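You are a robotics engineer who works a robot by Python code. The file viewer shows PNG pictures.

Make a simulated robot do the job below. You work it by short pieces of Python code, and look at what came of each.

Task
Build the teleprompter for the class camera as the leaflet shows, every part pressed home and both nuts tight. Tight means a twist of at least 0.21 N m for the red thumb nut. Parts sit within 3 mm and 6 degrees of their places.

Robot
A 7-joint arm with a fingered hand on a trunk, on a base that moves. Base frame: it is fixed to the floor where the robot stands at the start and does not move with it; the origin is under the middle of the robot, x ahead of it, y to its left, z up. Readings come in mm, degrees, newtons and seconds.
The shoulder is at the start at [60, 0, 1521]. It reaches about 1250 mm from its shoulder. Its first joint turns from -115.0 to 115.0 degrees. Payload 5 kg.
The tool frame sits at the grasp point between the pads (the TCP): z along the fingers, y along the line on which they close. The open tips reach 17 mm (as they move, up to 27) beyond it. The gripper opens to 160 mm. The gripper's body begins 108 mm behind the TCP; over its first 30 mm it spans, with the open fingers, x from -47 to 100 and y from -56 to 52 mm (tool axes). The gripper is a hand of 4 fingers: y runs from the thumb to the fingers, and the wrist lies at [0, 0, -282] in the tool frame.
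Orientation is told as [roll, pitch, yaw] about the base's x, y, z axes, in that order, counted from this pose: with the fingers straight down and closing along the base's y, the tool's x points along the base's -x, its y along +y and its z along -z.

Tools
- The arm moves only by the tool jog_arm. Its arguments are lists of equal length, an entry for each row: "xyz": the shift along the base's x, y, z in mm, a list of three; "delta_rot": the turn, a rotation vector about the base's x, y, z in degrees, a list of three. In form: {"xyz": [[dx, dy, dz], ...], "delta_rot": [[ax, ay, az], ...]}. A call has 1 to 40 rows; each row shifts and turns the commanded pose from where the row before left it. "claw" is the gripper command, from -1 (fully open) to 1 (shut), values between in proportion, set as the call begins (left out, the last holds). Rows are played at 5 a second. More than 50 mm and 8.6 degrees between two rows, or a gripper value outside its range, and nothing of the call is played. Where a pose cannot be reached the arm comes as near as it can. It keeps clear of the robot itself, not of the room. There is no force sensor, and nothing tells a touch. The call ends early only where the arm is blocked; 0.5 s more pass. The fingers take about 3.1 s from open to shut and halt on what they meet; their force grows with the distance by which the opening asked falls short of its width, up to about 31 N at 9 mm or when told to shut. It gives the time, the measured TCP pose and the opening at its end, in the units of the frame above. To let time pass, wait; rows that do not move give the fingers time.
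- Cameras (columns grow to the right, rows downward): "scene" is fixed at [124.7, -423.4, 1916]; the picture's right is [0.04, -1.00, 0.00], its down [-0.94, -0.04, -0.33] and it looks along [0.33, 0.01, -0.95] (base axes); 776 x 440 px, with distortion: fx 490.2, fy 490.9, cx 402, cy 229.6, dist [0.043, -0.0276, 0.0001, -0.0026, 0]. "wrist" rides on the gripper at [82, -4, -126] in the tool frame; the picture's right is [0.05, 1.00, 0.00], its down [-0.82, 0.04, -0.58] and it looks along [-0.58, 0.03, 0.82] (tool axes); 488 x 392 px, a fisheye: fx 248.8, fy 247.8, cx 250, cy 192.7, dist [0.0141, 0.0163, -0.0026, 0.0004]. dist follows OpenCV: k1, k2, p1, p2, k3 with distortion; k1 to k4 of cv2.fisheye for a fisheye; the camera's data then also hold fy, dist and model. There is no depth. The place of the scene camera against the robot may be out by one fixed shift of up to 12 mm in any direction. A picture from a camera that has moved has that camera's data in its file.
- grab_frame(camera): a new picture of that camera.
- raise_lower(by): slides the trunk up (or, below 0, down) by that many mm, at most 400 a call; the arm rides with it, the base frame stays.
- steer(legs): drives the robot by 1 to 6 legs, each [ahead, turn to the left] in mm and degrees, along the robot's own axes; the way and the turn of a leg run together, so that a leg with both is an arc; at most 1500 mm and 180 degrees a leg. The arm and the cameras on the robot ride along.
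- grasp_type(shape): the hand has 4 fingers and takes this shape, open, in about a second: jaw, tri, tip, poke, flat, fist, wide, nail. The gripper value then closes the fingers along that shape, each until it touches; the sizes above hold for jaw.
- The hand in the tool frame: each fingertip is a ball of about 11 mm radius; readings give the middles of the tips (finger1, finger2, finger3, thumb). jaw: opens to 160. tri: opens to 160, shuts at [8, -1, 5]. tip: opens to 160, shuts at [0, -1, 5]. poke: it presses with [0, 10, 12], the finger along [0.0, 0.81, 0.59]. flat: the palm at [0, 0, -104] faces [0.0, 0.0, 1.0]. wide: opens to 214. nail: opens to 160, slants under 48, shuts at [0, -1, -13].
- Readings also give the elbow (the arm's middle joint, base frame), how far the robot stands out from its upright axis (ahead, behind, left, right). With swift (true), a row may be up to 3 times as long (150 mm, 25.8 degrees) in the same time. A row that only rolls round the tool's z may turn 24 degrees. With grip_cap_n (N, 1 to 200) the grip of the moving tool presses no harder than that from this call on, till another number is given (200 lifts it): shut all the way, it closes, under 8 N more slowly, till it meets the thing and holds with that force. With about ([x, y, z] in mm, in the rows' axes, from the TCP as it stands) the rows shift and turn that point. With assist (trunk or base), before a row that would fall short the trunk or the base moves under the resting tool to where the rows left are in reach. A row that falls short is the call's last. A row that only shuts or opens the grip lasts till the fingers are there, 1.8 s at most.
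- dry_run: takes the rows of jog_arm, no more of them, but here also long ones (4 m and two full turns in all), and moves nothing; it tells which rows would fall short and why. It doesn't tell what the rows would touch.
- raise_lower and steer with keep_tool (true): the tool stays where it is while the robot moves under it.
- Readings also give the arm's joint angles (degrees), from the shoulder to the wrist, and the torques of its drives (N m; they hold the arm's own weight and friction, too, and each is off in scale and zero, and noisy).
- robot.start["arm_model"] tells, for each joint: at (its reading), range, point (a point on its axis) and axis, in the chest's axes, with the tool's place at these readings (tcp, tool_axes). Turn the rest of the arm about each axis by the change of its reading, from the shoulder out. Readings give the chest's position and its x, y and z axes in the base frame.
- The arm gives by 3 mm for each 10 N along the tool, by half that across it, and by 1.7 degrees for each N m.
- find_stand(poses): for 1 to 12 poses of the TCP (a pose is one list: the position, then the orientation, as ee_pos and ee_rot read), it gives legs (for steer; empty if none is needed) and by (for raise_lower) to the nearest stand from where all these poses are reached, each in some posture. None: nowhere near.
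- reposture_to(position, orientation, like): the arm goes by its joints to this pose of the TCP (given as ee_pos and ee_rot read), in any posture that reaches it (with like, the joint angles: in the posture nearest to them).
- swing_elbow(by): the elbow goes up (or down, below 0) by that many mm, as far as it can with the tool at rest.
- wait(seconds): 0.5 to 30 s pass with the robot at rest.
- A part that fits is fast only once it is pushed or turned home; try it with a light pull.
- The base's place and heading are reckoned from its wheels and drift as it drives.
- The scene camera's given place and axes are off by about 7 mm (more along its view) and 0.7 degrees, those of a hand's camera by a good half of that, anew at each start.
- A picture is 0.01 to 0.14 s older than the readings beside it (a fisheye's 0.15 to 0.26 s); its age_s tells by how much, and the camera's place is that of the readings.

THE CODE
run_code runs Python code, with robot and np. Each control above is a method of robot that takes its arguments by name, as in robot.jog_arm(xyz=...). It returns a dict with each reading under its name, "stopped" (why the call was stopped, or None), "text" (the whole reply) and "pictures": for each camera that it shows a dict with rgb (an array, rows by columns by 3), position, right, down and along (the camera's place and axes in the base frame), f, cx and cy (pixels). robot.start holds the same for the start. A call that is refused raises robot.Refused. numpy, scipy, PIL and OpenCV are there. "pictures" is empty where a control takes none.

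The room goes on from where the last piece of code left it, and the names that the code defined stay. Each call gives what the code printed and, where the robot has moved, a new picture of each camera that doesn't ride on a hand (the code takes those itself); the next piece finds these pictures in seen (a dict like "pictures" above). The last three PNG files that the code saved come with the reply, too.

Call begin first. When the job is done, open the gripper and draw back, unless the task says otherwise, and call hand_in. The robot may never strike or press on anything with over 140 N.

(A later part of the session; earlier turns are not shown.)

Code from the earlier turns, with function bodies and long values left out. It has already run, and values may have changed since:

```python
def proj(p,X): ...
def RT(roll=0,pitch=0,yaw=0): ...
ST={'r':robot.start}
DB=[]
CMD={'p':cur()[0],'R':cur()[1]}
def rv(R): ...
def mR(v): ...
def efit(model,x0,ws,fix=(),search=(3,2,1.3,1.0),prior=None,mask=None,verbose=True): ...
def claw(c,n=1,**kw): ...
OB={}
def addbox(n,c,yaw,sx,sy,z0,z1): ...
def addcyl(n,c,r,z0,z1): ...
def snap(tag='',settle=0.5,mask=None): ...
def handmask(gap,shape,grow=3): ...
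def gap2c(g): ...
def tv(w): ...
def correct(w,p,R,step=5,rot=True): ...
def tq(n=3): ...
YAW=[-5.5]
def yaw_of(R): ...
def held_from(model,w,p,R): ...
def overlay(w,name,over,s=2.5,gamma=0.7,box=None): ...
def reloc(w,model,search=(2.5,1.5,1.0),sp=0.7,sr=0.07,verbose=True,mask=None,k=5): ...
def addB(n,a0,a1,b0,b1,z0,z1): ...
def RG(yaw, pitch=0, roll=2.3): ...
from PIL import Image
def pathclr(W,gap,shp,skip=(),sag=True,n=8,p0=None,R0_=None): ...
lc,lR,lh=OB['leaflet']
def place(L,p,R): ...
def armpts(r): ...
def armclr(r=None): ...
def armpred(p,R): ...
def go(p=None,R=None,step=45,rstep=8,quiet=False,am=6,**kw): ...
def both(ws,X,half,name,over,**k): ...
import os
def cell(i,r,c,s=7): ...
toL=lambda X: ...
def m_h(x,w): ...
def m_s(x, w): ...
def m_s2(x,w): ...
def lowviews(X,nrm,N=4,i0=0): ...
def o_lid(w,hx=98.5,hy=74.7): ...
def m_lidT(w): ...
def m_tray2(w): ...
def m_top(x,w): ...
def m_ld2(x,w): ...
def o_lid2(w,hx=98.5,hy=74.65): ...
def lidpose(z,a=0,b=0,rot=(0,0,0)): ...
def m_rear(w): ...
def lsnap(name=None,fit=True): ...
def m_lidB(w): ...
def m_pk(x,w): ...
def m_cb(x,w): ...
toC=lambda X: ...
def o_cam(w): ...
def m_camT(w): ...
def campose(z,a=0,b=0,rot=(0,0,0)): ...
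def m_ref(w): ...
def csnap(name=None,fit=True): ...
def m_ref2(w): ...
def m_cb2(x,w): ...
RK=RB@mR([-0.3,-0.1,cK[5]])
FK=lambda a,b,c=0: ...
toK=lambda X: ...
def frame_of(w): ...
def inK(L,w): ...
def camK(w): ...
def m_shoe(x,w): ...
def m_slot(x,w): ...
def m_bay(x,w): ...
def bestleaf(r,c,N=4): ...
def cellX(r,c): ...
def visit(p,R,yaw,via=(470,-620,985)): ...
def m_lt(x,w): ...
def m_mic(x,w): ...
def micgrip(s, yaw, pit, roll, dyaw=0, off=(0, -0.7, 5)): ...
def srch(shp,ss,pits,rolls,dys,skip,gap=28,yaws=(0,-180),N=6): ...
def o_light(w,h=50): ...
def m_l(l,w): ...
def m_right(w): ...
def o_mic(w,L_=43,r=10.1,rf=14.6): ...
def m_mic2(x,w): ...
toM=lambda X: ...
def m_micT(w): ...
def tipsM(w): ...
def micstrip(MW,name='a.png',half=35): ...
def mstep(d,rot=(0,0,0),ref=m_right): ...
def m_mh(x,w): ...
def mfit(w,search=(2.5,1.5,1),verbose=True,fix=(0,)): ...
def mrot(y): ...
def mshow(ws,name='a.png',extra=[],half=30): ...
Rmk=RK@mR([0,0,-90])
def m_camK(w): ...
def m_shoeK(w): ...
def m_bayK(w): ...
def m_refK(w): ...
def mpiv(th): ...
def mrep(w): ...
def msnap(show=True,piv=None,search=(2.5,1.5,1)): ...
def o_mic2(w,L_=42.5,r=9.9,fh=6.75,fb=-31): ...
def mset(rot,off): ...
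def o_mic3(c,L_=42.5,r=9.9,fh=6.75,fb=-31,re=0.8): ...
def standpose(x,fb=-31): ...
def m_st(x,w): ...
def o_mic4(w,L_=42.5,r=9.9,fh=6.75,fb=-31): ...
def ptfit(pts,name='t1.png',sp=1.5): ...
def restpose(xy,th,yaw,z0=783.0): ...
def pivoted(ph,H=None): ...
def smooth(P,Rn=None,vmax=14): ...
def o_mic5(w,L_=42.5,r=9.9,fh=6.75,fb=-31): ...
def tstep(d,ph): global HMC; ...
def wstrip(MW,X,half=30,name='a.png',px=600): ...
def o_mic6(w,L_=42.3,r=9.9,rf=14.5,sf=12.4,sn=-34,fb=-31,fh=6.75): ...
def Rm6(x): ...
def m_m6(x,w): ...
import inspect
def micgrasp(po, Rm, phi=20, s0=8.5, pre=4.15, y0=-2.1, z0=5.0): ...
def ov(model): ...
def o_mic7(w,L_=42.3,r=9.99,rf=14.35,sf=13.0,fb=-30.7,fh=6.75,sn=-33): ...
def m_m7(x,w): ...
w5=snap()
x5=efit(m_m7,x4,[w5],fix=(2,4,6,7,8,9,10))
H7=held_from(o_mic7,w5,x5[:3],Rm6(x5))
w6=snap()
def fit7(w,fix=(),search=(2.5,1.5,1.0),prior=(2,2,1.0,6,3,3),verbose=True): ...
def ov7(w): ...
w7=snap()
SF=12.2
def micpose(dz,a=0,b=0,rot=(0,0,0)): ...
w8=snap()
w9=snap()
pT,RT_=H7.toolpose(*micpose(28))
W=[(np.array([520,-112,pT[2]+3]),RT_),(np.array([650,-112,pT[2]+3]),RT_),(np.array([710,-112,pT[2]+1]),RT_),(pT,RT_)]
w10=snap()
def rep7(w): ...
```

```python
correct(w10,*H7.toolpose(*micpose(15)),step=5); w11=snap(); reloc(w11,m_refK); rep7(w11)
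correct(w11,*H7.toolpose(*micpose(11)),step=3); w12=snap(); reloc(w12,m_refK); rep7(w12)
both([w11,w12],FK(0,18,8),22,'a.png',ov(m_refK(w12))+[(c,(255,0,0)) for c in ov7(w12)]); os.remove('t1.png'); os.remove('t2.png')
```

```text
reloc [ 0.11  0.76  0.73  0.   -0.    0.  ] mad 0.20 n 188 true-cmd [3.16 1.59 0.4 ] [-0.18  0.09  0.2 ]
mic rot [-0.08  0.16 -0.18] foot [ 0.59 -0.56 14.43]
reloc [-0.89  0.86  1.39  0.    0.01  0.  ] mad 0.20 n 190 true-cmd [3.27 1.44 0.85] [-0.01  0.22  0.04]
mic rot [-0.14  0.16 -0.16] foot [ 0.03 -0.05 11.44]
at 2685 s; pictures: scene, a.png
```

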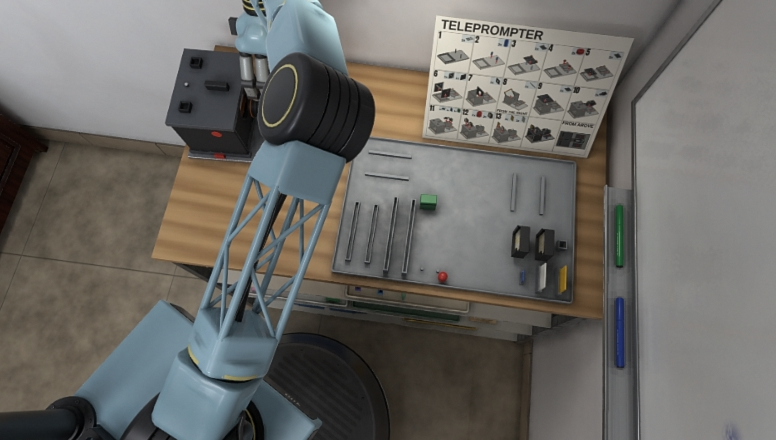

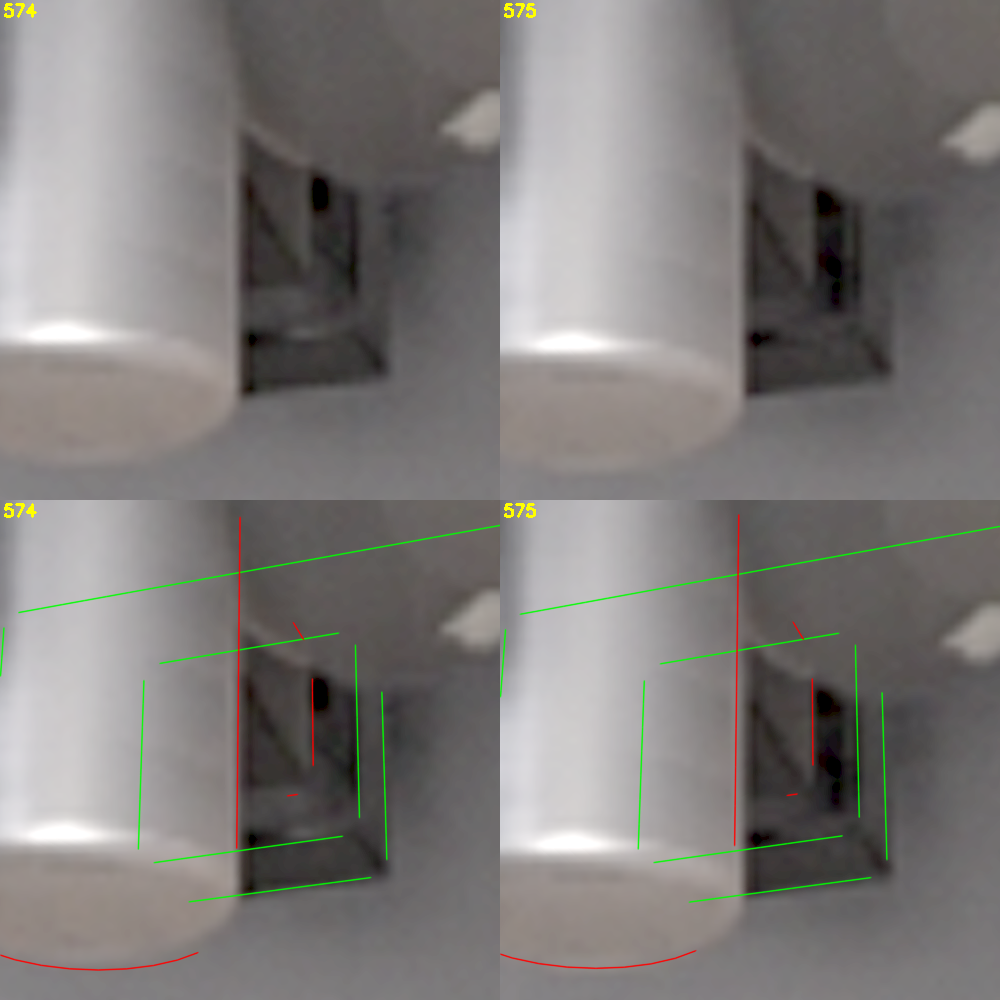

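```python
t0=tq(3)
def step7(dz,da=0,db=0):
    go(CMD['p']+RK@[da,db,dz],step=1.5,quiet=True); t=tq(2); w=snap(settle=0); reloc(w,m_refK,verbose=False); rep7(w); print('   true-cmd',w['tp']-w['cmd_p'],'dtq',(t-t0),'tips',w['tips'].ravel()); return w
try: w13=step7(-2.5)
except Exception as e:
    print(e)
```

```text
mic rot [-0.12  0.12 -0.15] foot [0.57 0.33 8.79]
   true-cmd [3.82 1.81 0.69] dtq [ 0.58 -0.58 -1.59 -0.78  0.03  0.15  0.03] tips [ 30.5  14.6   6.4  -0.2  15.1   6.2 -30.2  18.8   5.1   0.5 -23.4   4.1]
at 2688 s; pictures: scene
```

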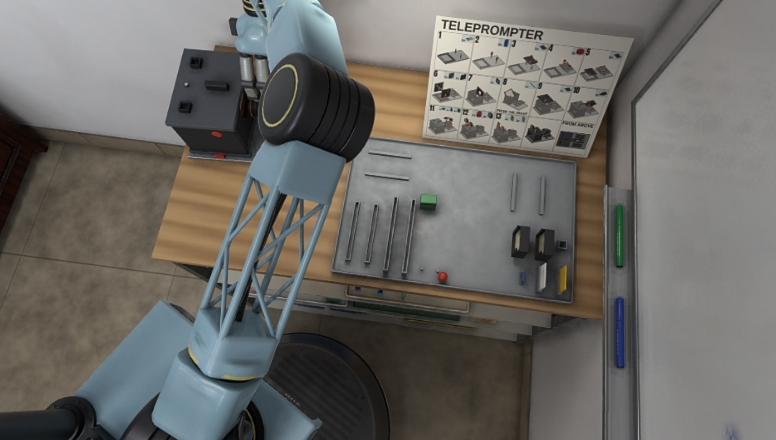

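```python
w14=step7(-2,-0.4,-0.2); w15=step7(-2)
both([w14,w15],FK(0,18,8),22,'a.png',ov(m_refK(w15))+[(c,(255,0,0)) for c in ov7(w15)]); os.remove('t1.png'); os.remove('t2.png')
```

```text
mic rot [-0.09  0.28 -0.15] foot [-0.24 -0.55  7.26]
   true-cmd [3.34 1.06 1.18] dtq [ 1.29 -0.28 -0.52  0.24 -0.43  0.15 -0.13] tips [ 30.5  14.6   6.4  -0.2  15.1   6.2 -30.2  18.8   5.1   0.5 -23.4   4.1]
mic rot [-0.06  0.14 -0.15] foot [ 0.1  -1.43  4.33]
   true-cmd [3.62 0.25 0.25] dtq [ 1.1  -1.49 -0.25 -0.01 -0.24  0.11 -0.15] tips [ 30.5  14.6   6.4  -0.2  15.1   6.2 -30.2  18.8   5.1   0.5 -23.4   4.1]
at 2692 s; pictures: scene, a.png
```

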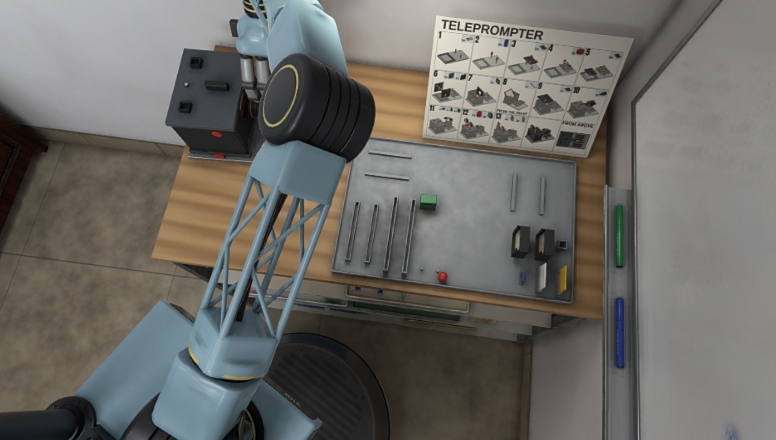

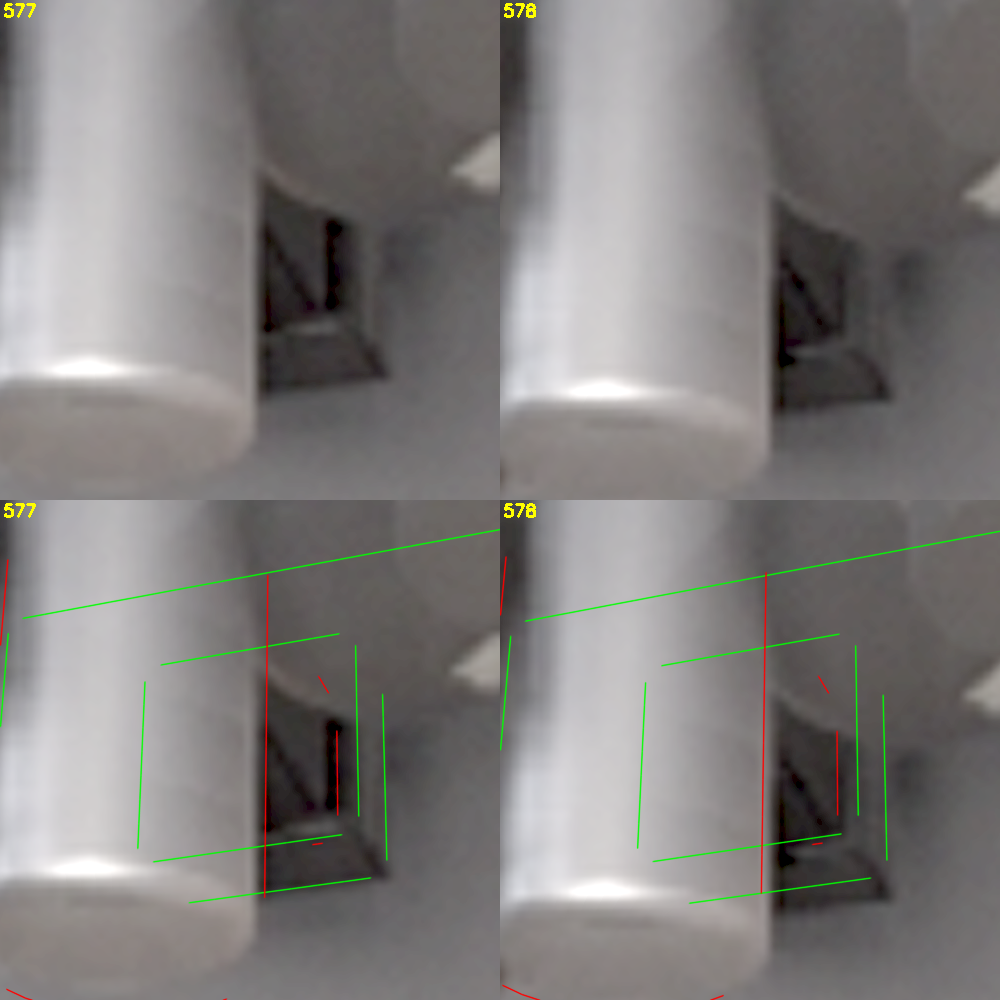

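```python
reloc(w15,m_refK,search=(5,3,2,1.2,1.0),sp=1.2); rep7(w15)
def step7(dz,da=0,db=0):
    go(CMD['p']+RK@[da,db,dz],step=1.5,quiet=True); t=tq(2); w=snap(settle=0); reloc(w,m_refK,search=(5,3,2,1.2,1.0),sp=1.2,verbose=False); rep7(w); print('   true-cmd',w['tp']-w['cmd_p'],'dtq',(t-t0),'tips',w['tips'].ravel()); return w
w16=step7(-2); w17=step7(-2)
both([w16,w17],FK(0,18,8),22,'a.png',ov(m_refK(w17))+[(c,(255,0,0)) for c in ov7(w17)]); os.remove('t1.png'); os.remove('t2.png')
```

```text
reloc [-0.07  1.48  1.29 -0.    0.    0.  ] mad 0.19 n 181 true-cmd [3.72 1.91 1.2 ] [-0.04  0.14  0.05]
mic rot [-0.06  0.14 -0.15] foot [0.1  0.23 5.29]
mic rot [-0.12  0.25 -0.15] foot [-0.37 -0.09  3.46]
   true-cmd [3.27 1.55 1.37] dtq [ 2.13  0.64 -1.39 -0.99 -0.69  0.14  0.05] tips [ 30.5  14.6   6.4  -0.2  15.1   6.2 -30.2  18.8   5.1   0.5 -23.4   4.1]
mic rot [-0.03 -0.02  0.32] foot [-0.8  -0.4   1.57]
   true-cmd [2.75 1.43 1.47] dtq [ 2.05 -1.18 -2.53 -0.39 -0.77  0.45  0.01] tips [ 30.5  14.6   6.4  -0.2  15.1   6.2 -30.2  18.8   5.1   0.5 -23.4   4.1]
at 2695 s; pictures: scene, a.png
```

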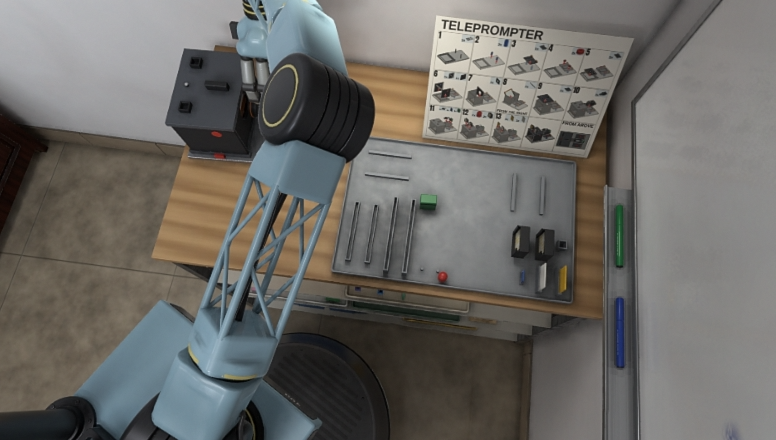

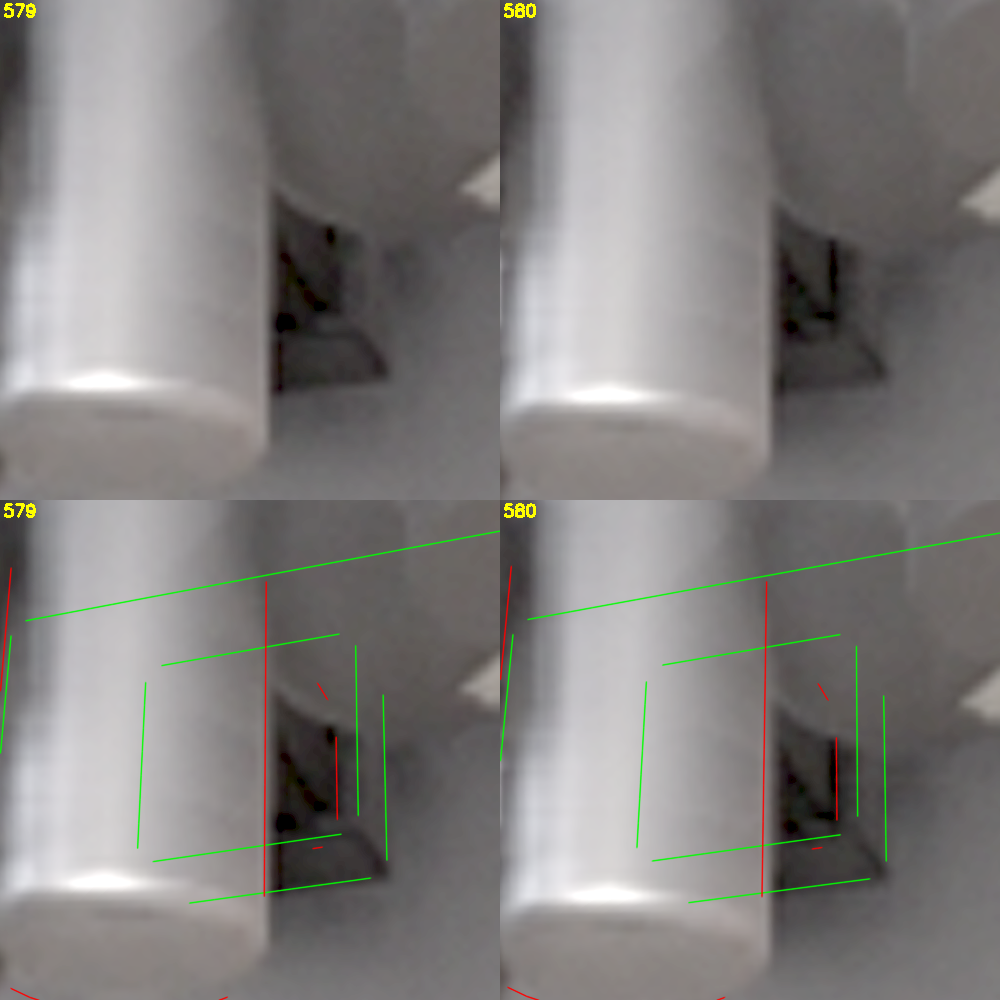

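```python
w18=step7(-1.5,0.3,0.1); w19=step7(-1.5); w20=step7(-1.5)
both([w18,w19,w20],FK(0,18,18),35,'a.png',ov(m_refK(w20))+[(c,(255,0,0)) for c in ov7(w20)]); os.remove('t1.png'); os.remove('t2.png')
```

```text
mic rot [-0.1  -0.06  0.32] foot [-0.44 -0.35  0.8 ]
   true-cmd [2.86 1.41 2.2 ] dtq [ 3.41 -0.3  -2.2  -0.3  -1.01  0.35 -0.09] tips [ 30.5  14.6   6.4  -0.2  15.1   6.2 -30.2  18.8   5.1   0.5 -23.4   4.1]
mic rot [ 0.01 -0.15  0.35] foot [-0.64  0.23 -0.53]
   true-cmd [2.62 2.07 2.36] dtq [ 2.15 -0.3  -2.64  1.07 -0.86 -0.27  0.07] tips [ 30.5  14.6   6.4  -0.2  15.1   6.2 -30.2  18.8   5.1   0.5 -23.4   4.1]
mic rot [ 0.02 -0.14  0.35] foot [-0.56  0.18 -0.65]
   true-cmd [2.69 2.01 3.74] dtq [ 2.33  1.88 -2.62  0.35 -1.17 -0.26  0.04] tips [ 29.8  15.    6.   -0.2  15.1   6.2 -30.2  18.8   5.1   0.5 -23.4   4.1]
at 2700 s; pictures: scene, a.png
```

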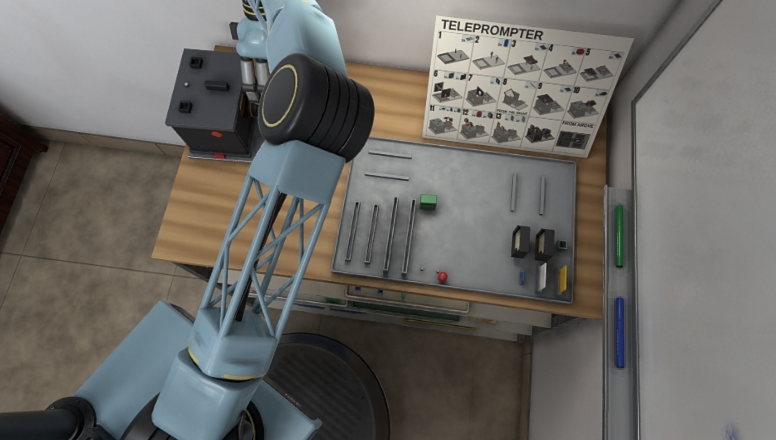

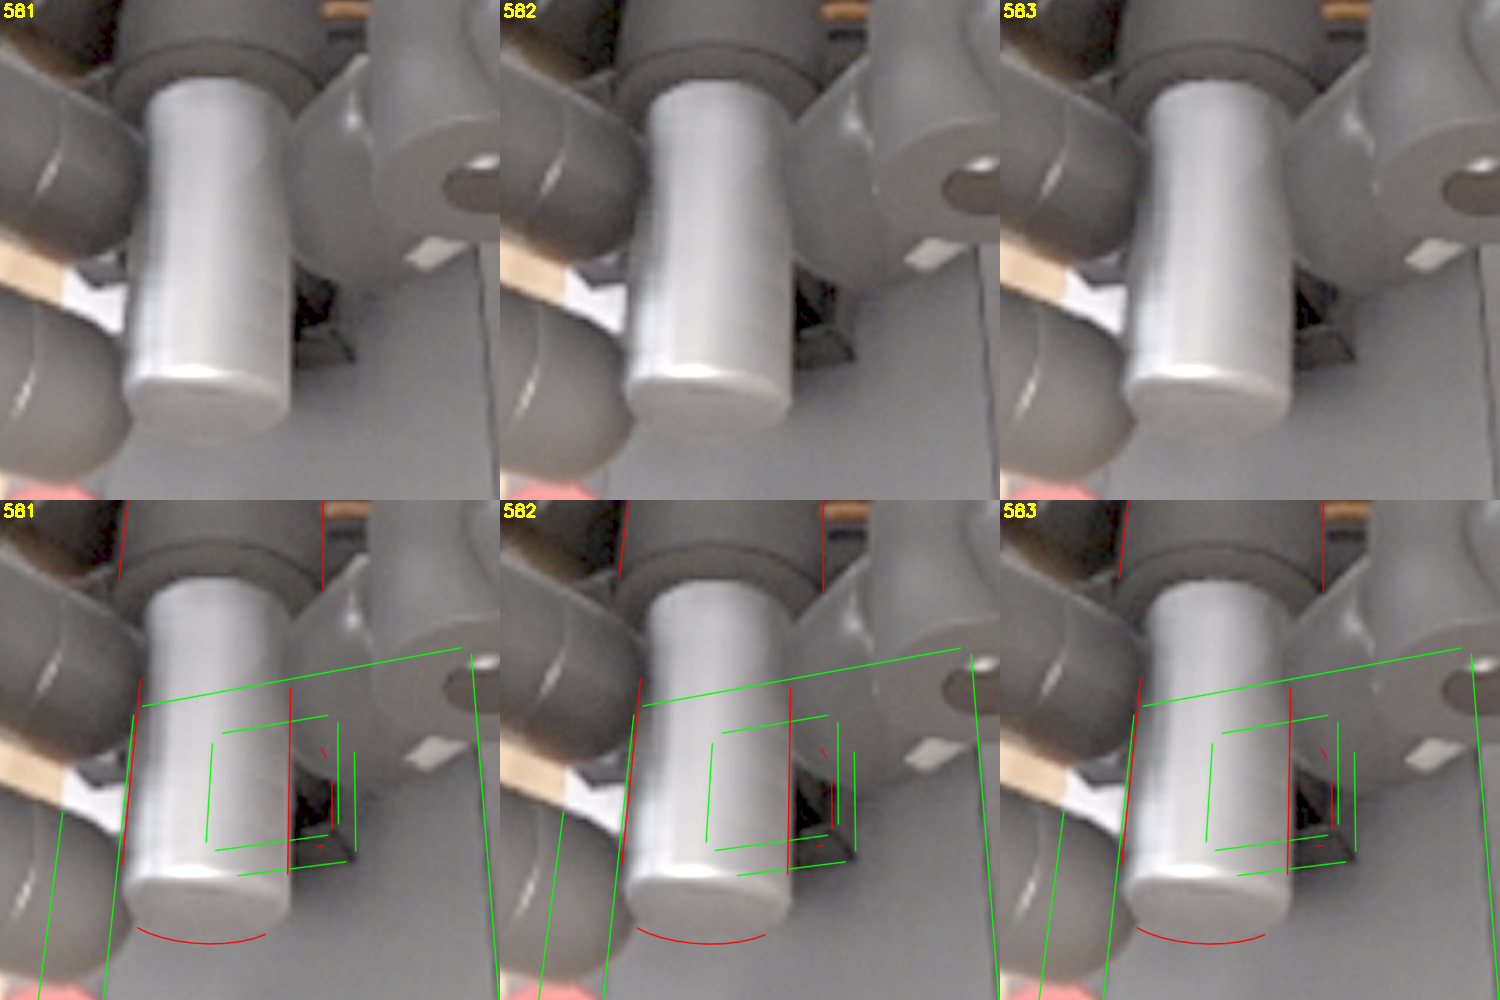

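```python
claw(1,2,grip_cap_n=200)
w21=step7(-1.5); w22=step7(-1.5); w23=step7(-1.5)
both([w21,w22,w23],FK(0,18,18),35,'a.png',ov(m_refK(w23))+[(c,(255,0,0)) for c in ov7(w23)]); os.remove('t1.png'); os.remove('t2.png')
```

```text
mic rot [-0.06 -0.13  0.34] foot [-0.48  0.16 -1.34]
   true-cmd [2.82 1.97 4.56] dtq [ 2.17  3.47 -2.12  0.93 -1.32 -0.51 -0.25] tips [ 30.3  14.4   5.2  -0.2  15.1   6.2 -30.2  18.8   5.1  -0.2 -21.8   3.9]
mic rot [-0.04 -0.13  0.35] foot [-0.48  0.14 -1.34]
   true-cmd [2.8  1.96 6.05] dtq [ 1.96  5.05 -4.3   1.99 -1.41 -0.56  0.  ] tips [ 30.3  14.4   5.2  -0.2  15.1   6.2 -30.2  18.8   5.1  -0.2 -21.8   3.9]
mic rot [ 0.08 -0.15  0.36] foot [-0.44  0.15 -1.74]
   true-cmd [2.76 2.   7.15] dtq [ 2.61  6.22 -4.7   2.74 -1.58 -0.88 -0.19] tips [ 29.9  15.    4.9  -0.2  15.1   6.2 -30.2  18.8   5.1  -0.2 -21.8   3.9]
at 2705 s; pictures: scene, a.png
```

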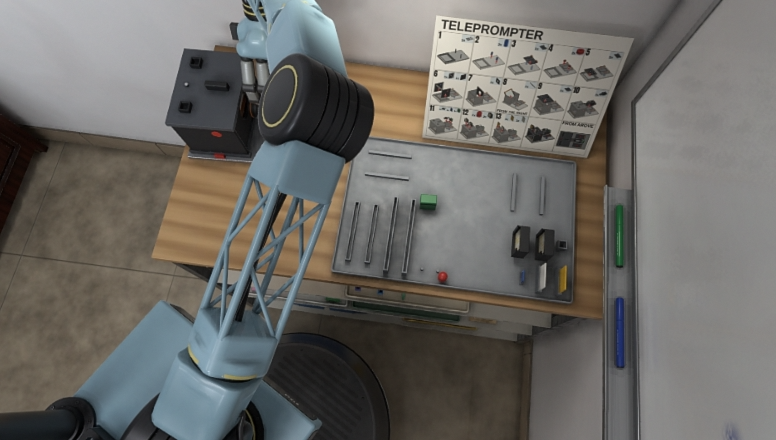

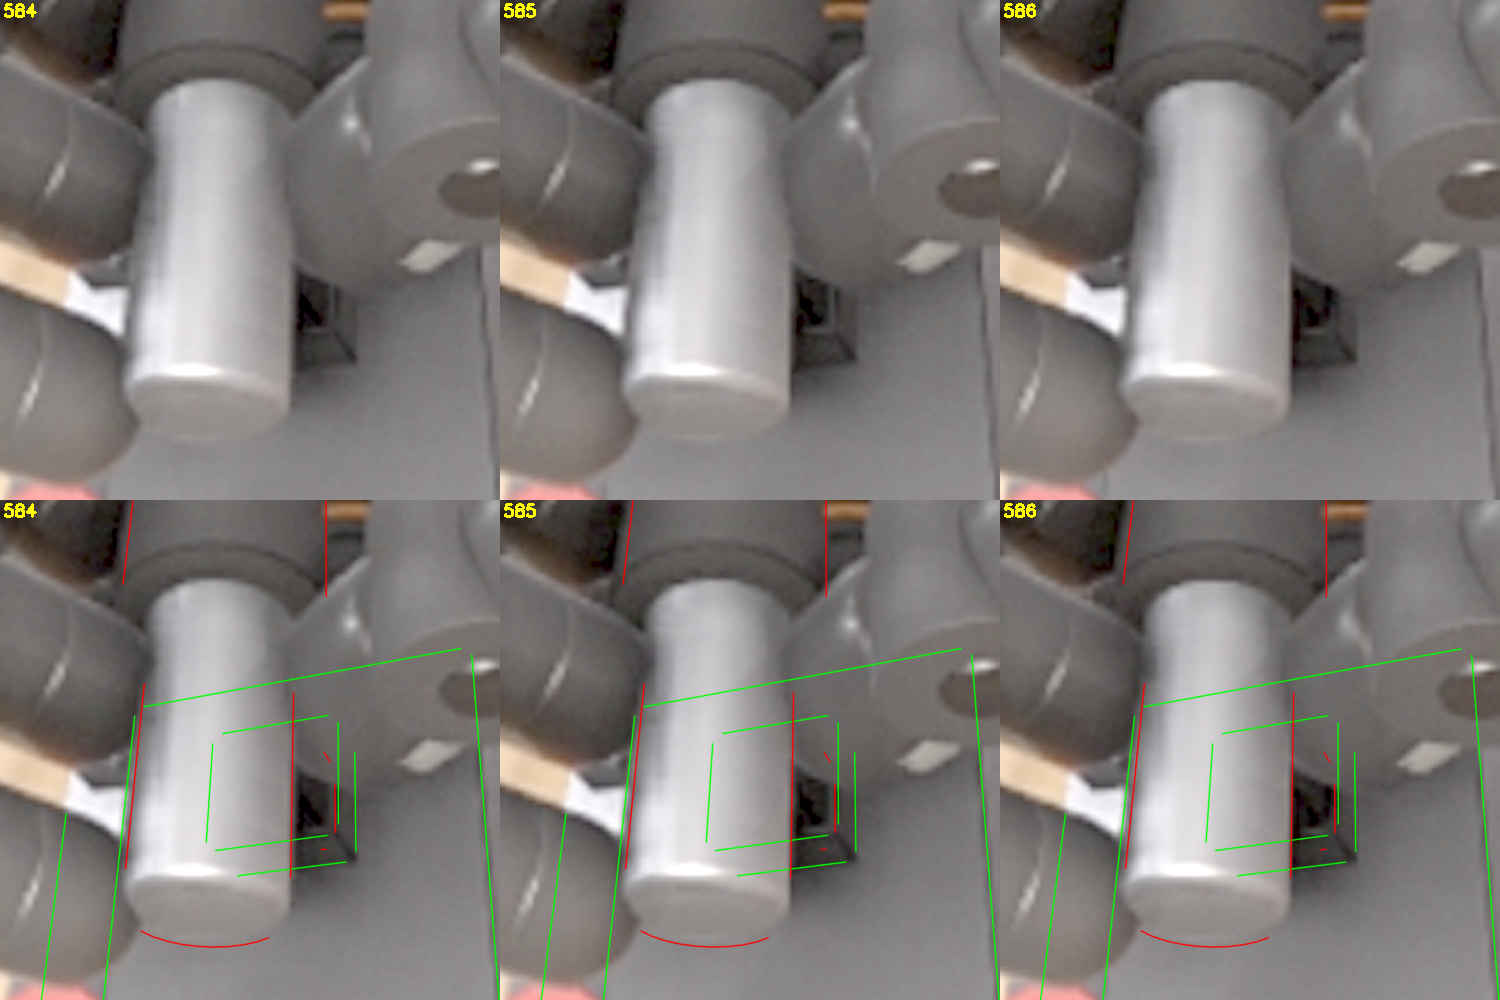

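```python
def force(dt,r=None):
    r=r or ST['r']; P,Ax=armpts(r); tcp=np.array(r['ee_pos'])
    J=np.array([np.cross(Ax[i],(tcp-P[i])/1000) for i in range(7)]); wt=np.array([.5,1,.7,1,1,1,1])
    return np.linalg.lstsq(J*wt[:,None],np.array(dt)*wt,rcond=None)[0]
print('F',force(tq(4)-t0))
w24=step7(-1.5); w25=step7(-1.5); print('F',force(tq(4)-t0))
w26=step7(7.5); print('F',force(tq(4)-t0))
for i in range(3):
    w27=step7(1.5); print('F',force(tq(4)-t0))
both([w25,w26,w27],FK(0,18,18),35,'a.png',ov(m_refK(w27))+[(c,(255,0,0)) for c in ov7(w27)]); os.remove('t1.png'); os.remove('t2.png')
```

```text
F [  0.09  -2.86 -13.11]
mic rot [ 0.13 -0.13  0.38] foot [-0.35  0.19 -2.14]
   true-cmd [2.82 2.03 8.25] dtq [ 1.17  8.89 -6.75  2.93 -1.68 -1.37  0.05] tips [ 29.9  15.    4.9  -0.2  15.1   6.2 -30.2  18.8   5.1   0.2 -20.8   3.8]
mic rot [-0.14 -0.2   0.33] foot [ 0.18  0.18 -2.57]
   true-cmd [3.53 2.02 9.33] dtq [ 1.26  9.33 -5.05  4.68 -1.58 -1.39 -0.06] tips [ 29.9  15.    4.9   0.   15.4   6.  -29.7  20.6   5.6   0.2 -20.8   3.8]
F [ -2.65  -2.88 -15.17]
mic rot [-0.15 -0.18  0.34] foot [ 0.04  0.08 -1.99]
   true-cmd [3.4  1.88 2.4 ] dtq [ 2.98  0.64 -2.6   1.2  -0.68  0.35  0.11] tips [ 30.   14.8   5.    0.4  14.6   6.4 -29.7  20.6   5.6   0.2 -20.8   3.8]
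F [-2.44 -2.81 -3.72]
mic rot [-0.19 -0.16  0.38] foot [-0.03  0.06 -1.79]
   true-cmd [3.35 1.84 1.11] dtq [ 3.04 -1.48 -2.33  1.83 -0.33  0.64 -0.08] tips [ 30.6  14.9   6.4   0.4  15.6   6.1 -29.7  20.6   5.6   0.2 -20.8   3.8]
F [-4.28 -2.6   2.99]
mic rot [-0.26 -0.17  0.38] foot [ 0.08  0.11 -1.54]
   true-cmd [ 3.51  1.89 -0.15] dtq [ 0.64 -3.01  0.49 -1.44  0.04  0.37 -0.13] tips [ 30.6  14.9   6.4   0.4  15.6   6.1 -29.7  20.6   5.6   0.2 -20.8   3.8]
F [-0.08 -1.19  5.42]
mic rot [-0.18 -0.15  0.38] foot [-0.24  0.03 -1.34]
   true-cmd [ 3.13  1.81 -1.45] dtq [ 2.57 -4.5  -0.47 -1.93  0.06  0.77 -0.04] tips [ 30.6  14.9   6.4   0.4  15.6   6.1 -29.8  20.1   5.9  -0.1 -22.    3.2]
F [-2.14 -3.56  7.5 ]
at 2726 s; pictures: scene, a.png
```

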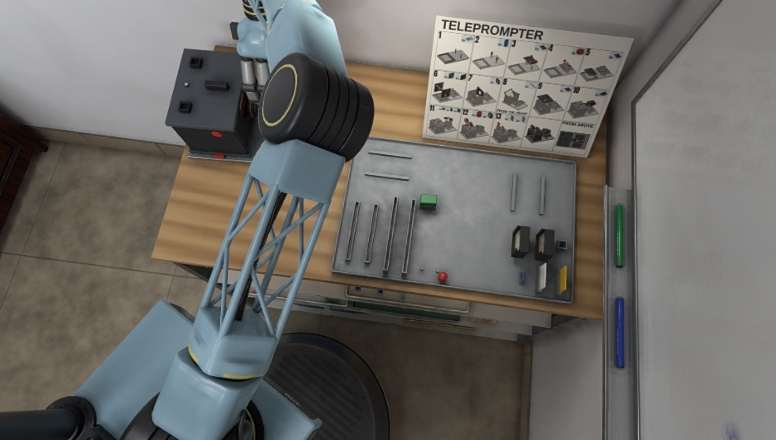

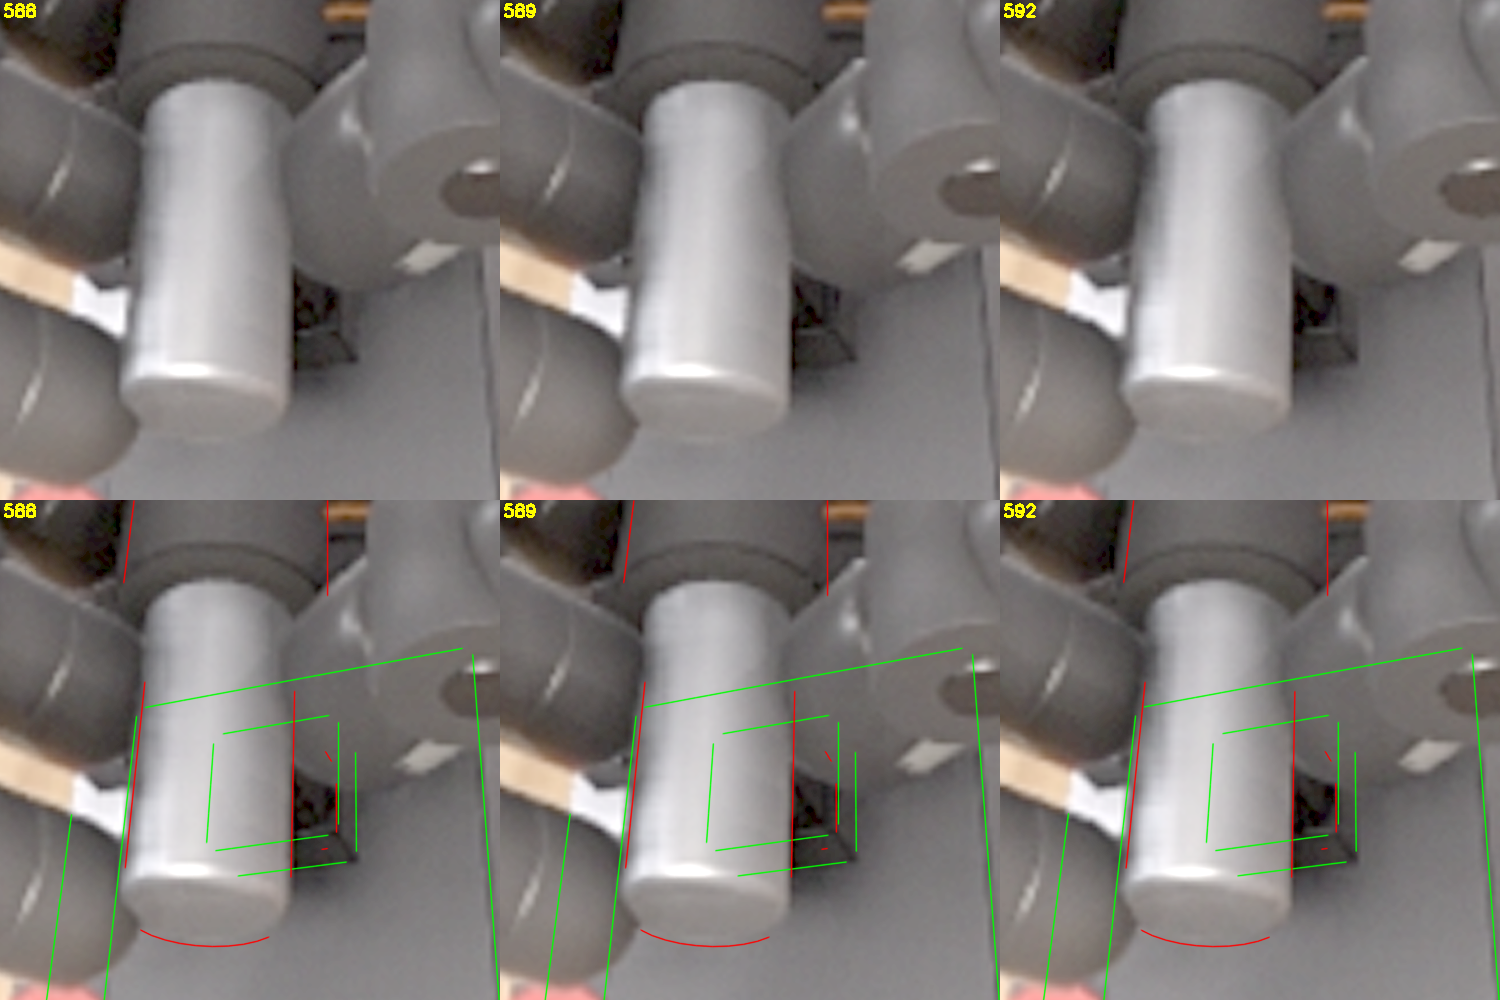

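```python
go(CMD['p']+[0,0,-2.7],step=1.5,quiet=True)
claw(gap2c(40),3); wa=snap(); reloc(wa,m_refK,search=(5,3,2,1.2,1.0),sp=1.2)
go(CMD['p']+[4,0,30],step=8,quiet=True); print(armclr()); wb=snap(); reloc(wb,m_refK,search=(5,3,2,1.2,1.0),sp=1.2)
po,Rm_=micpose(0)
def m_micK(x,w):
    R=Rmk@mR(x[3:6]); p=FK(x[0],18+x[1],x[2])-R@[SF,0,-30.7]
    return place(o_mic7({'position':R.T@(w['position']-p)},sf=12.2)[:5],p,R)
xk=efit(m_micK,np.zeros(6),[wa,wb],fix=(3,))
both([wa,wb],FK(0,18,22),45,'a.png',ov(m_refK(wb))+[(c,(255,0,0)) for c in ov(m_micK(xk,wb))]); os.remove('t1.png'); os.remove('t2.png')
```

```text
reloc [ 0.5   0.94  0.02 -0.    0.    0.01] mad 0.19 n 208 true-cmd [3.58 2.17 0.88] [-0.33  0.26  0.58]
(54.9, 'shelf')
reloc [-0.14  0.89  1.02 -0.    0.    0.  ] mad 0.20 n 212 true-cmd [2.55 1.57 0.58] [-0.4   0.18  0.55]
[ 0.53 -1.02  1.23  0.   -1.91  1.42] mad 0.14 n 73 sd [0.17 0.77 0.4  0.99 0.41]
at 2730 s; pictures: scene, a.png
```

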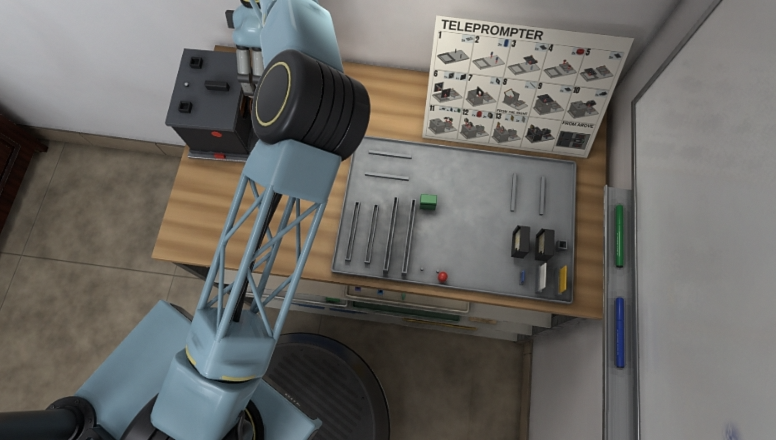

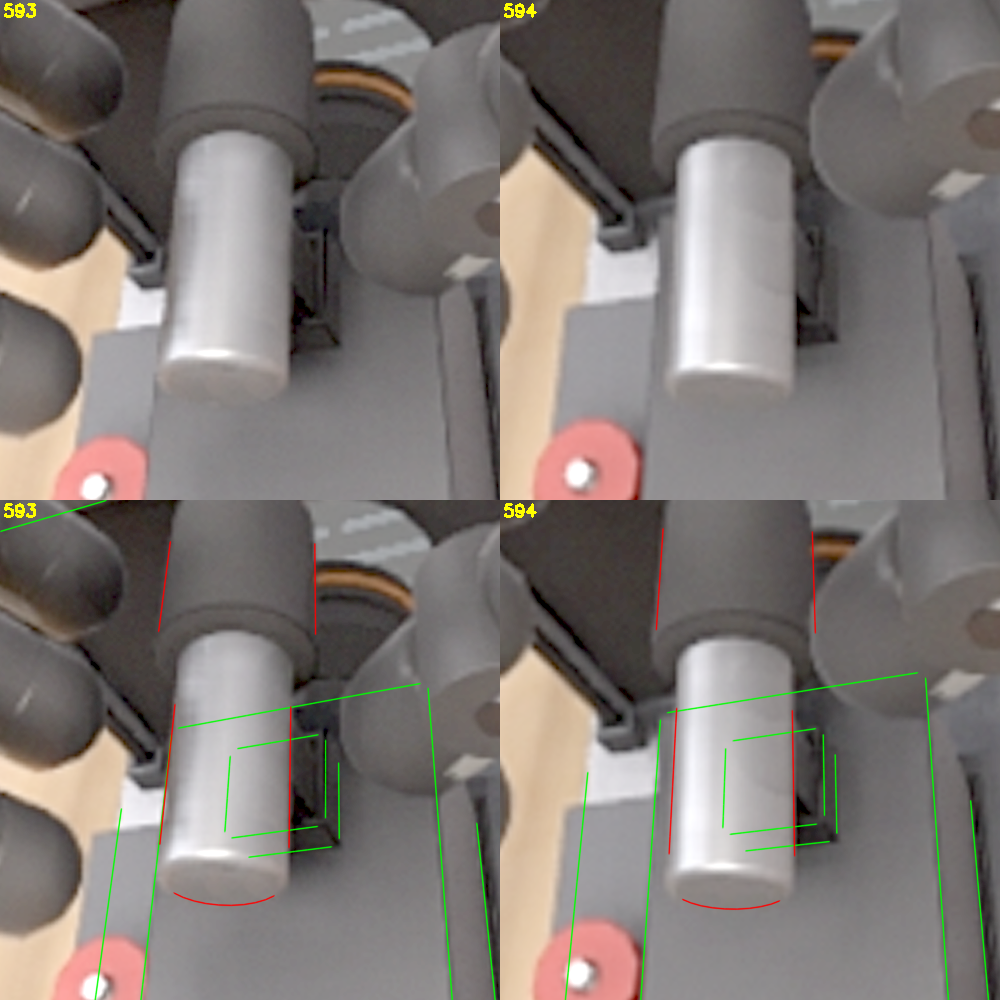

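```python
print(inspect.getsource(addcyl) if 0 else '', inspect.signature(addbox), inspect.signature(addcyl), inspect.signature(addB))
OB['micB']=(FK(0,18+SF-20,30.7),RK.copy(),np.array([10.,23,10])); OB['foamB']=(FK(0,18+SF+21,30.7),RK.copy(),np.array([14.5,21,14.5]))
W=[(np.array([750,-112,1000.]),RT(0,0,87)),(np.array([660,-150,1000.]),RT(0,0,60)),(np.array([680,-190,985.]),RG(-3.4,-20,0))]
print(pathclr(W,40,'jaw',sag=False),[armpred(*x) for x in W])
for p,R in W[:2]: go(p,R,step=20,rstep=6,quiet=True); print(armclr())
YAW[0]=60
go(*W[2],step=20); YAW[0]=-3; claw(gap2c(110),3); print(armclr())
wc=snap(); reloc(wc,m_refK,search=(5,3,2,1.2,1.0),sp=1.2)
overlay(wc,'a.png',[],s=2.5)
```

```text
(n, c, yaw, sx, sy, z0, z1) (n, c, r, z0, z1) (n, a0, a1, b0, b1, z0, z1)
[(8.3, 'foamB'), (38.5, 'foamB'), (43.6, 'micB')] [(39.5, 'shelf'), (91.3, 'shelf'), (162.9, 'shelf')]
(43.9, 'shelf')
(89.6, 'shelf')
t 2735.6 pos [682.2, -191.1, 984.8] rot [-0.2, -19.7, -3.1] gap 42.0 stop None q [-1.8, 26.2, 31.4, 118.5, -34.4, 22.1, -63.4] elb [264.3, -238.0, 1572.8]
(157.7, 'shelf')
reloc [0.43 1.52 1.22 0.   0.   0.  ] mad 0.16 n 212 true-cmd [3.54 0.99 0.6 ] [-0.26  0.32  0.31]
at 2742 s; pictures: scene, a.png
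```

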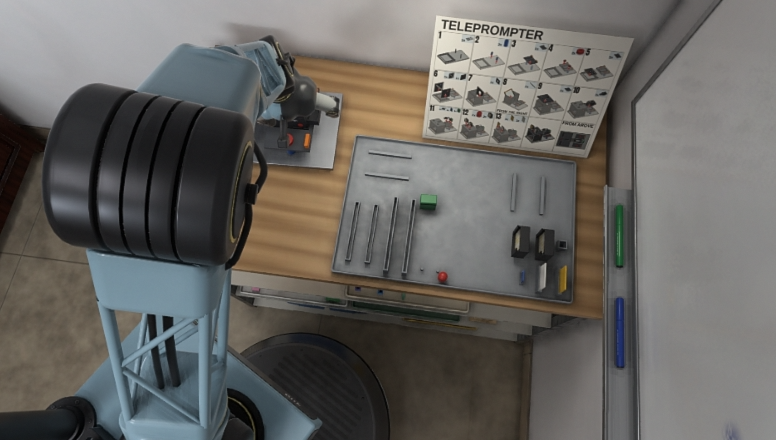

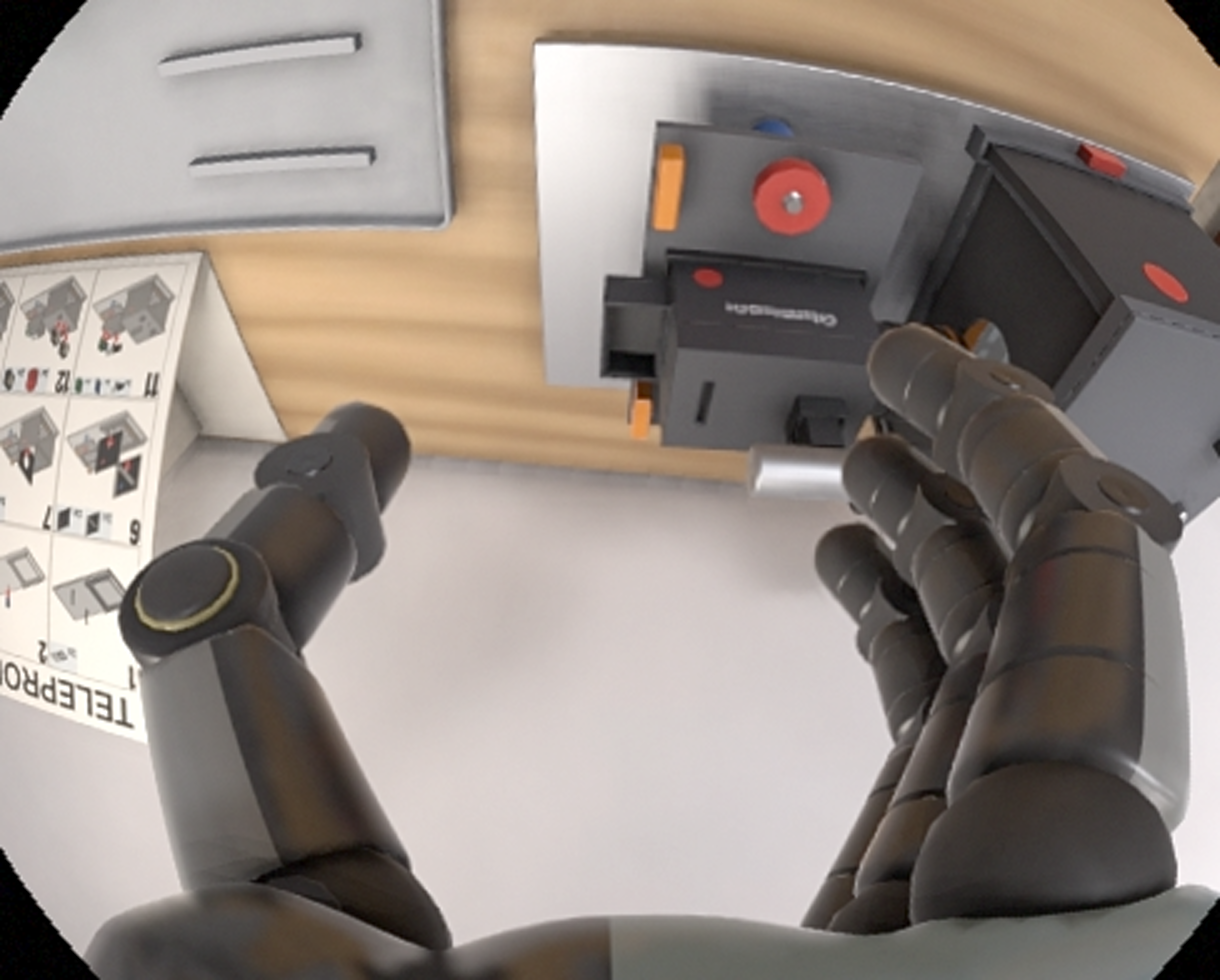

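```python
print([ (i,np.round(DB[i]['position'])) for i in (8,9,10,11,475)])
def best(r,c,ids=(8,9,10,11,475)):
    X=lc+(-203+(c+.5)*80)*lR[:,0]+(-110+(r+.5)*87)*lR[:,1]
    out=[]
    for i in ids:
        uv=proj(DB[i],X); out.append((np.linalg.norm(DB[i]['position']-X) if (20<uv[0]<470 and 20<uv[1]<340) else 1e4,i))
    return sorted(out)[0][1]
ims=[cell(best(2,c),2,c,s=7) for c in range(5)]
Image.fromarray(np.hstack(ims[:3])).save('a.png'); Image.fromarray(np.hstack(ims[3:])).save('b.png'); print([best(2,c) for c in range(5)])
```

```text
[(8, array([ 608., -494.,  970.])), (9, array([ 600., -578.,  970.])), (10, array([ 589., -655.,  969.])), (11, array([ 583., -714.,  969.])), (475, array([ 651., -700.,  954.]))]
[8, 475, 475, 11, 11]
at 2742 s; pictures: a.png, b.png
```

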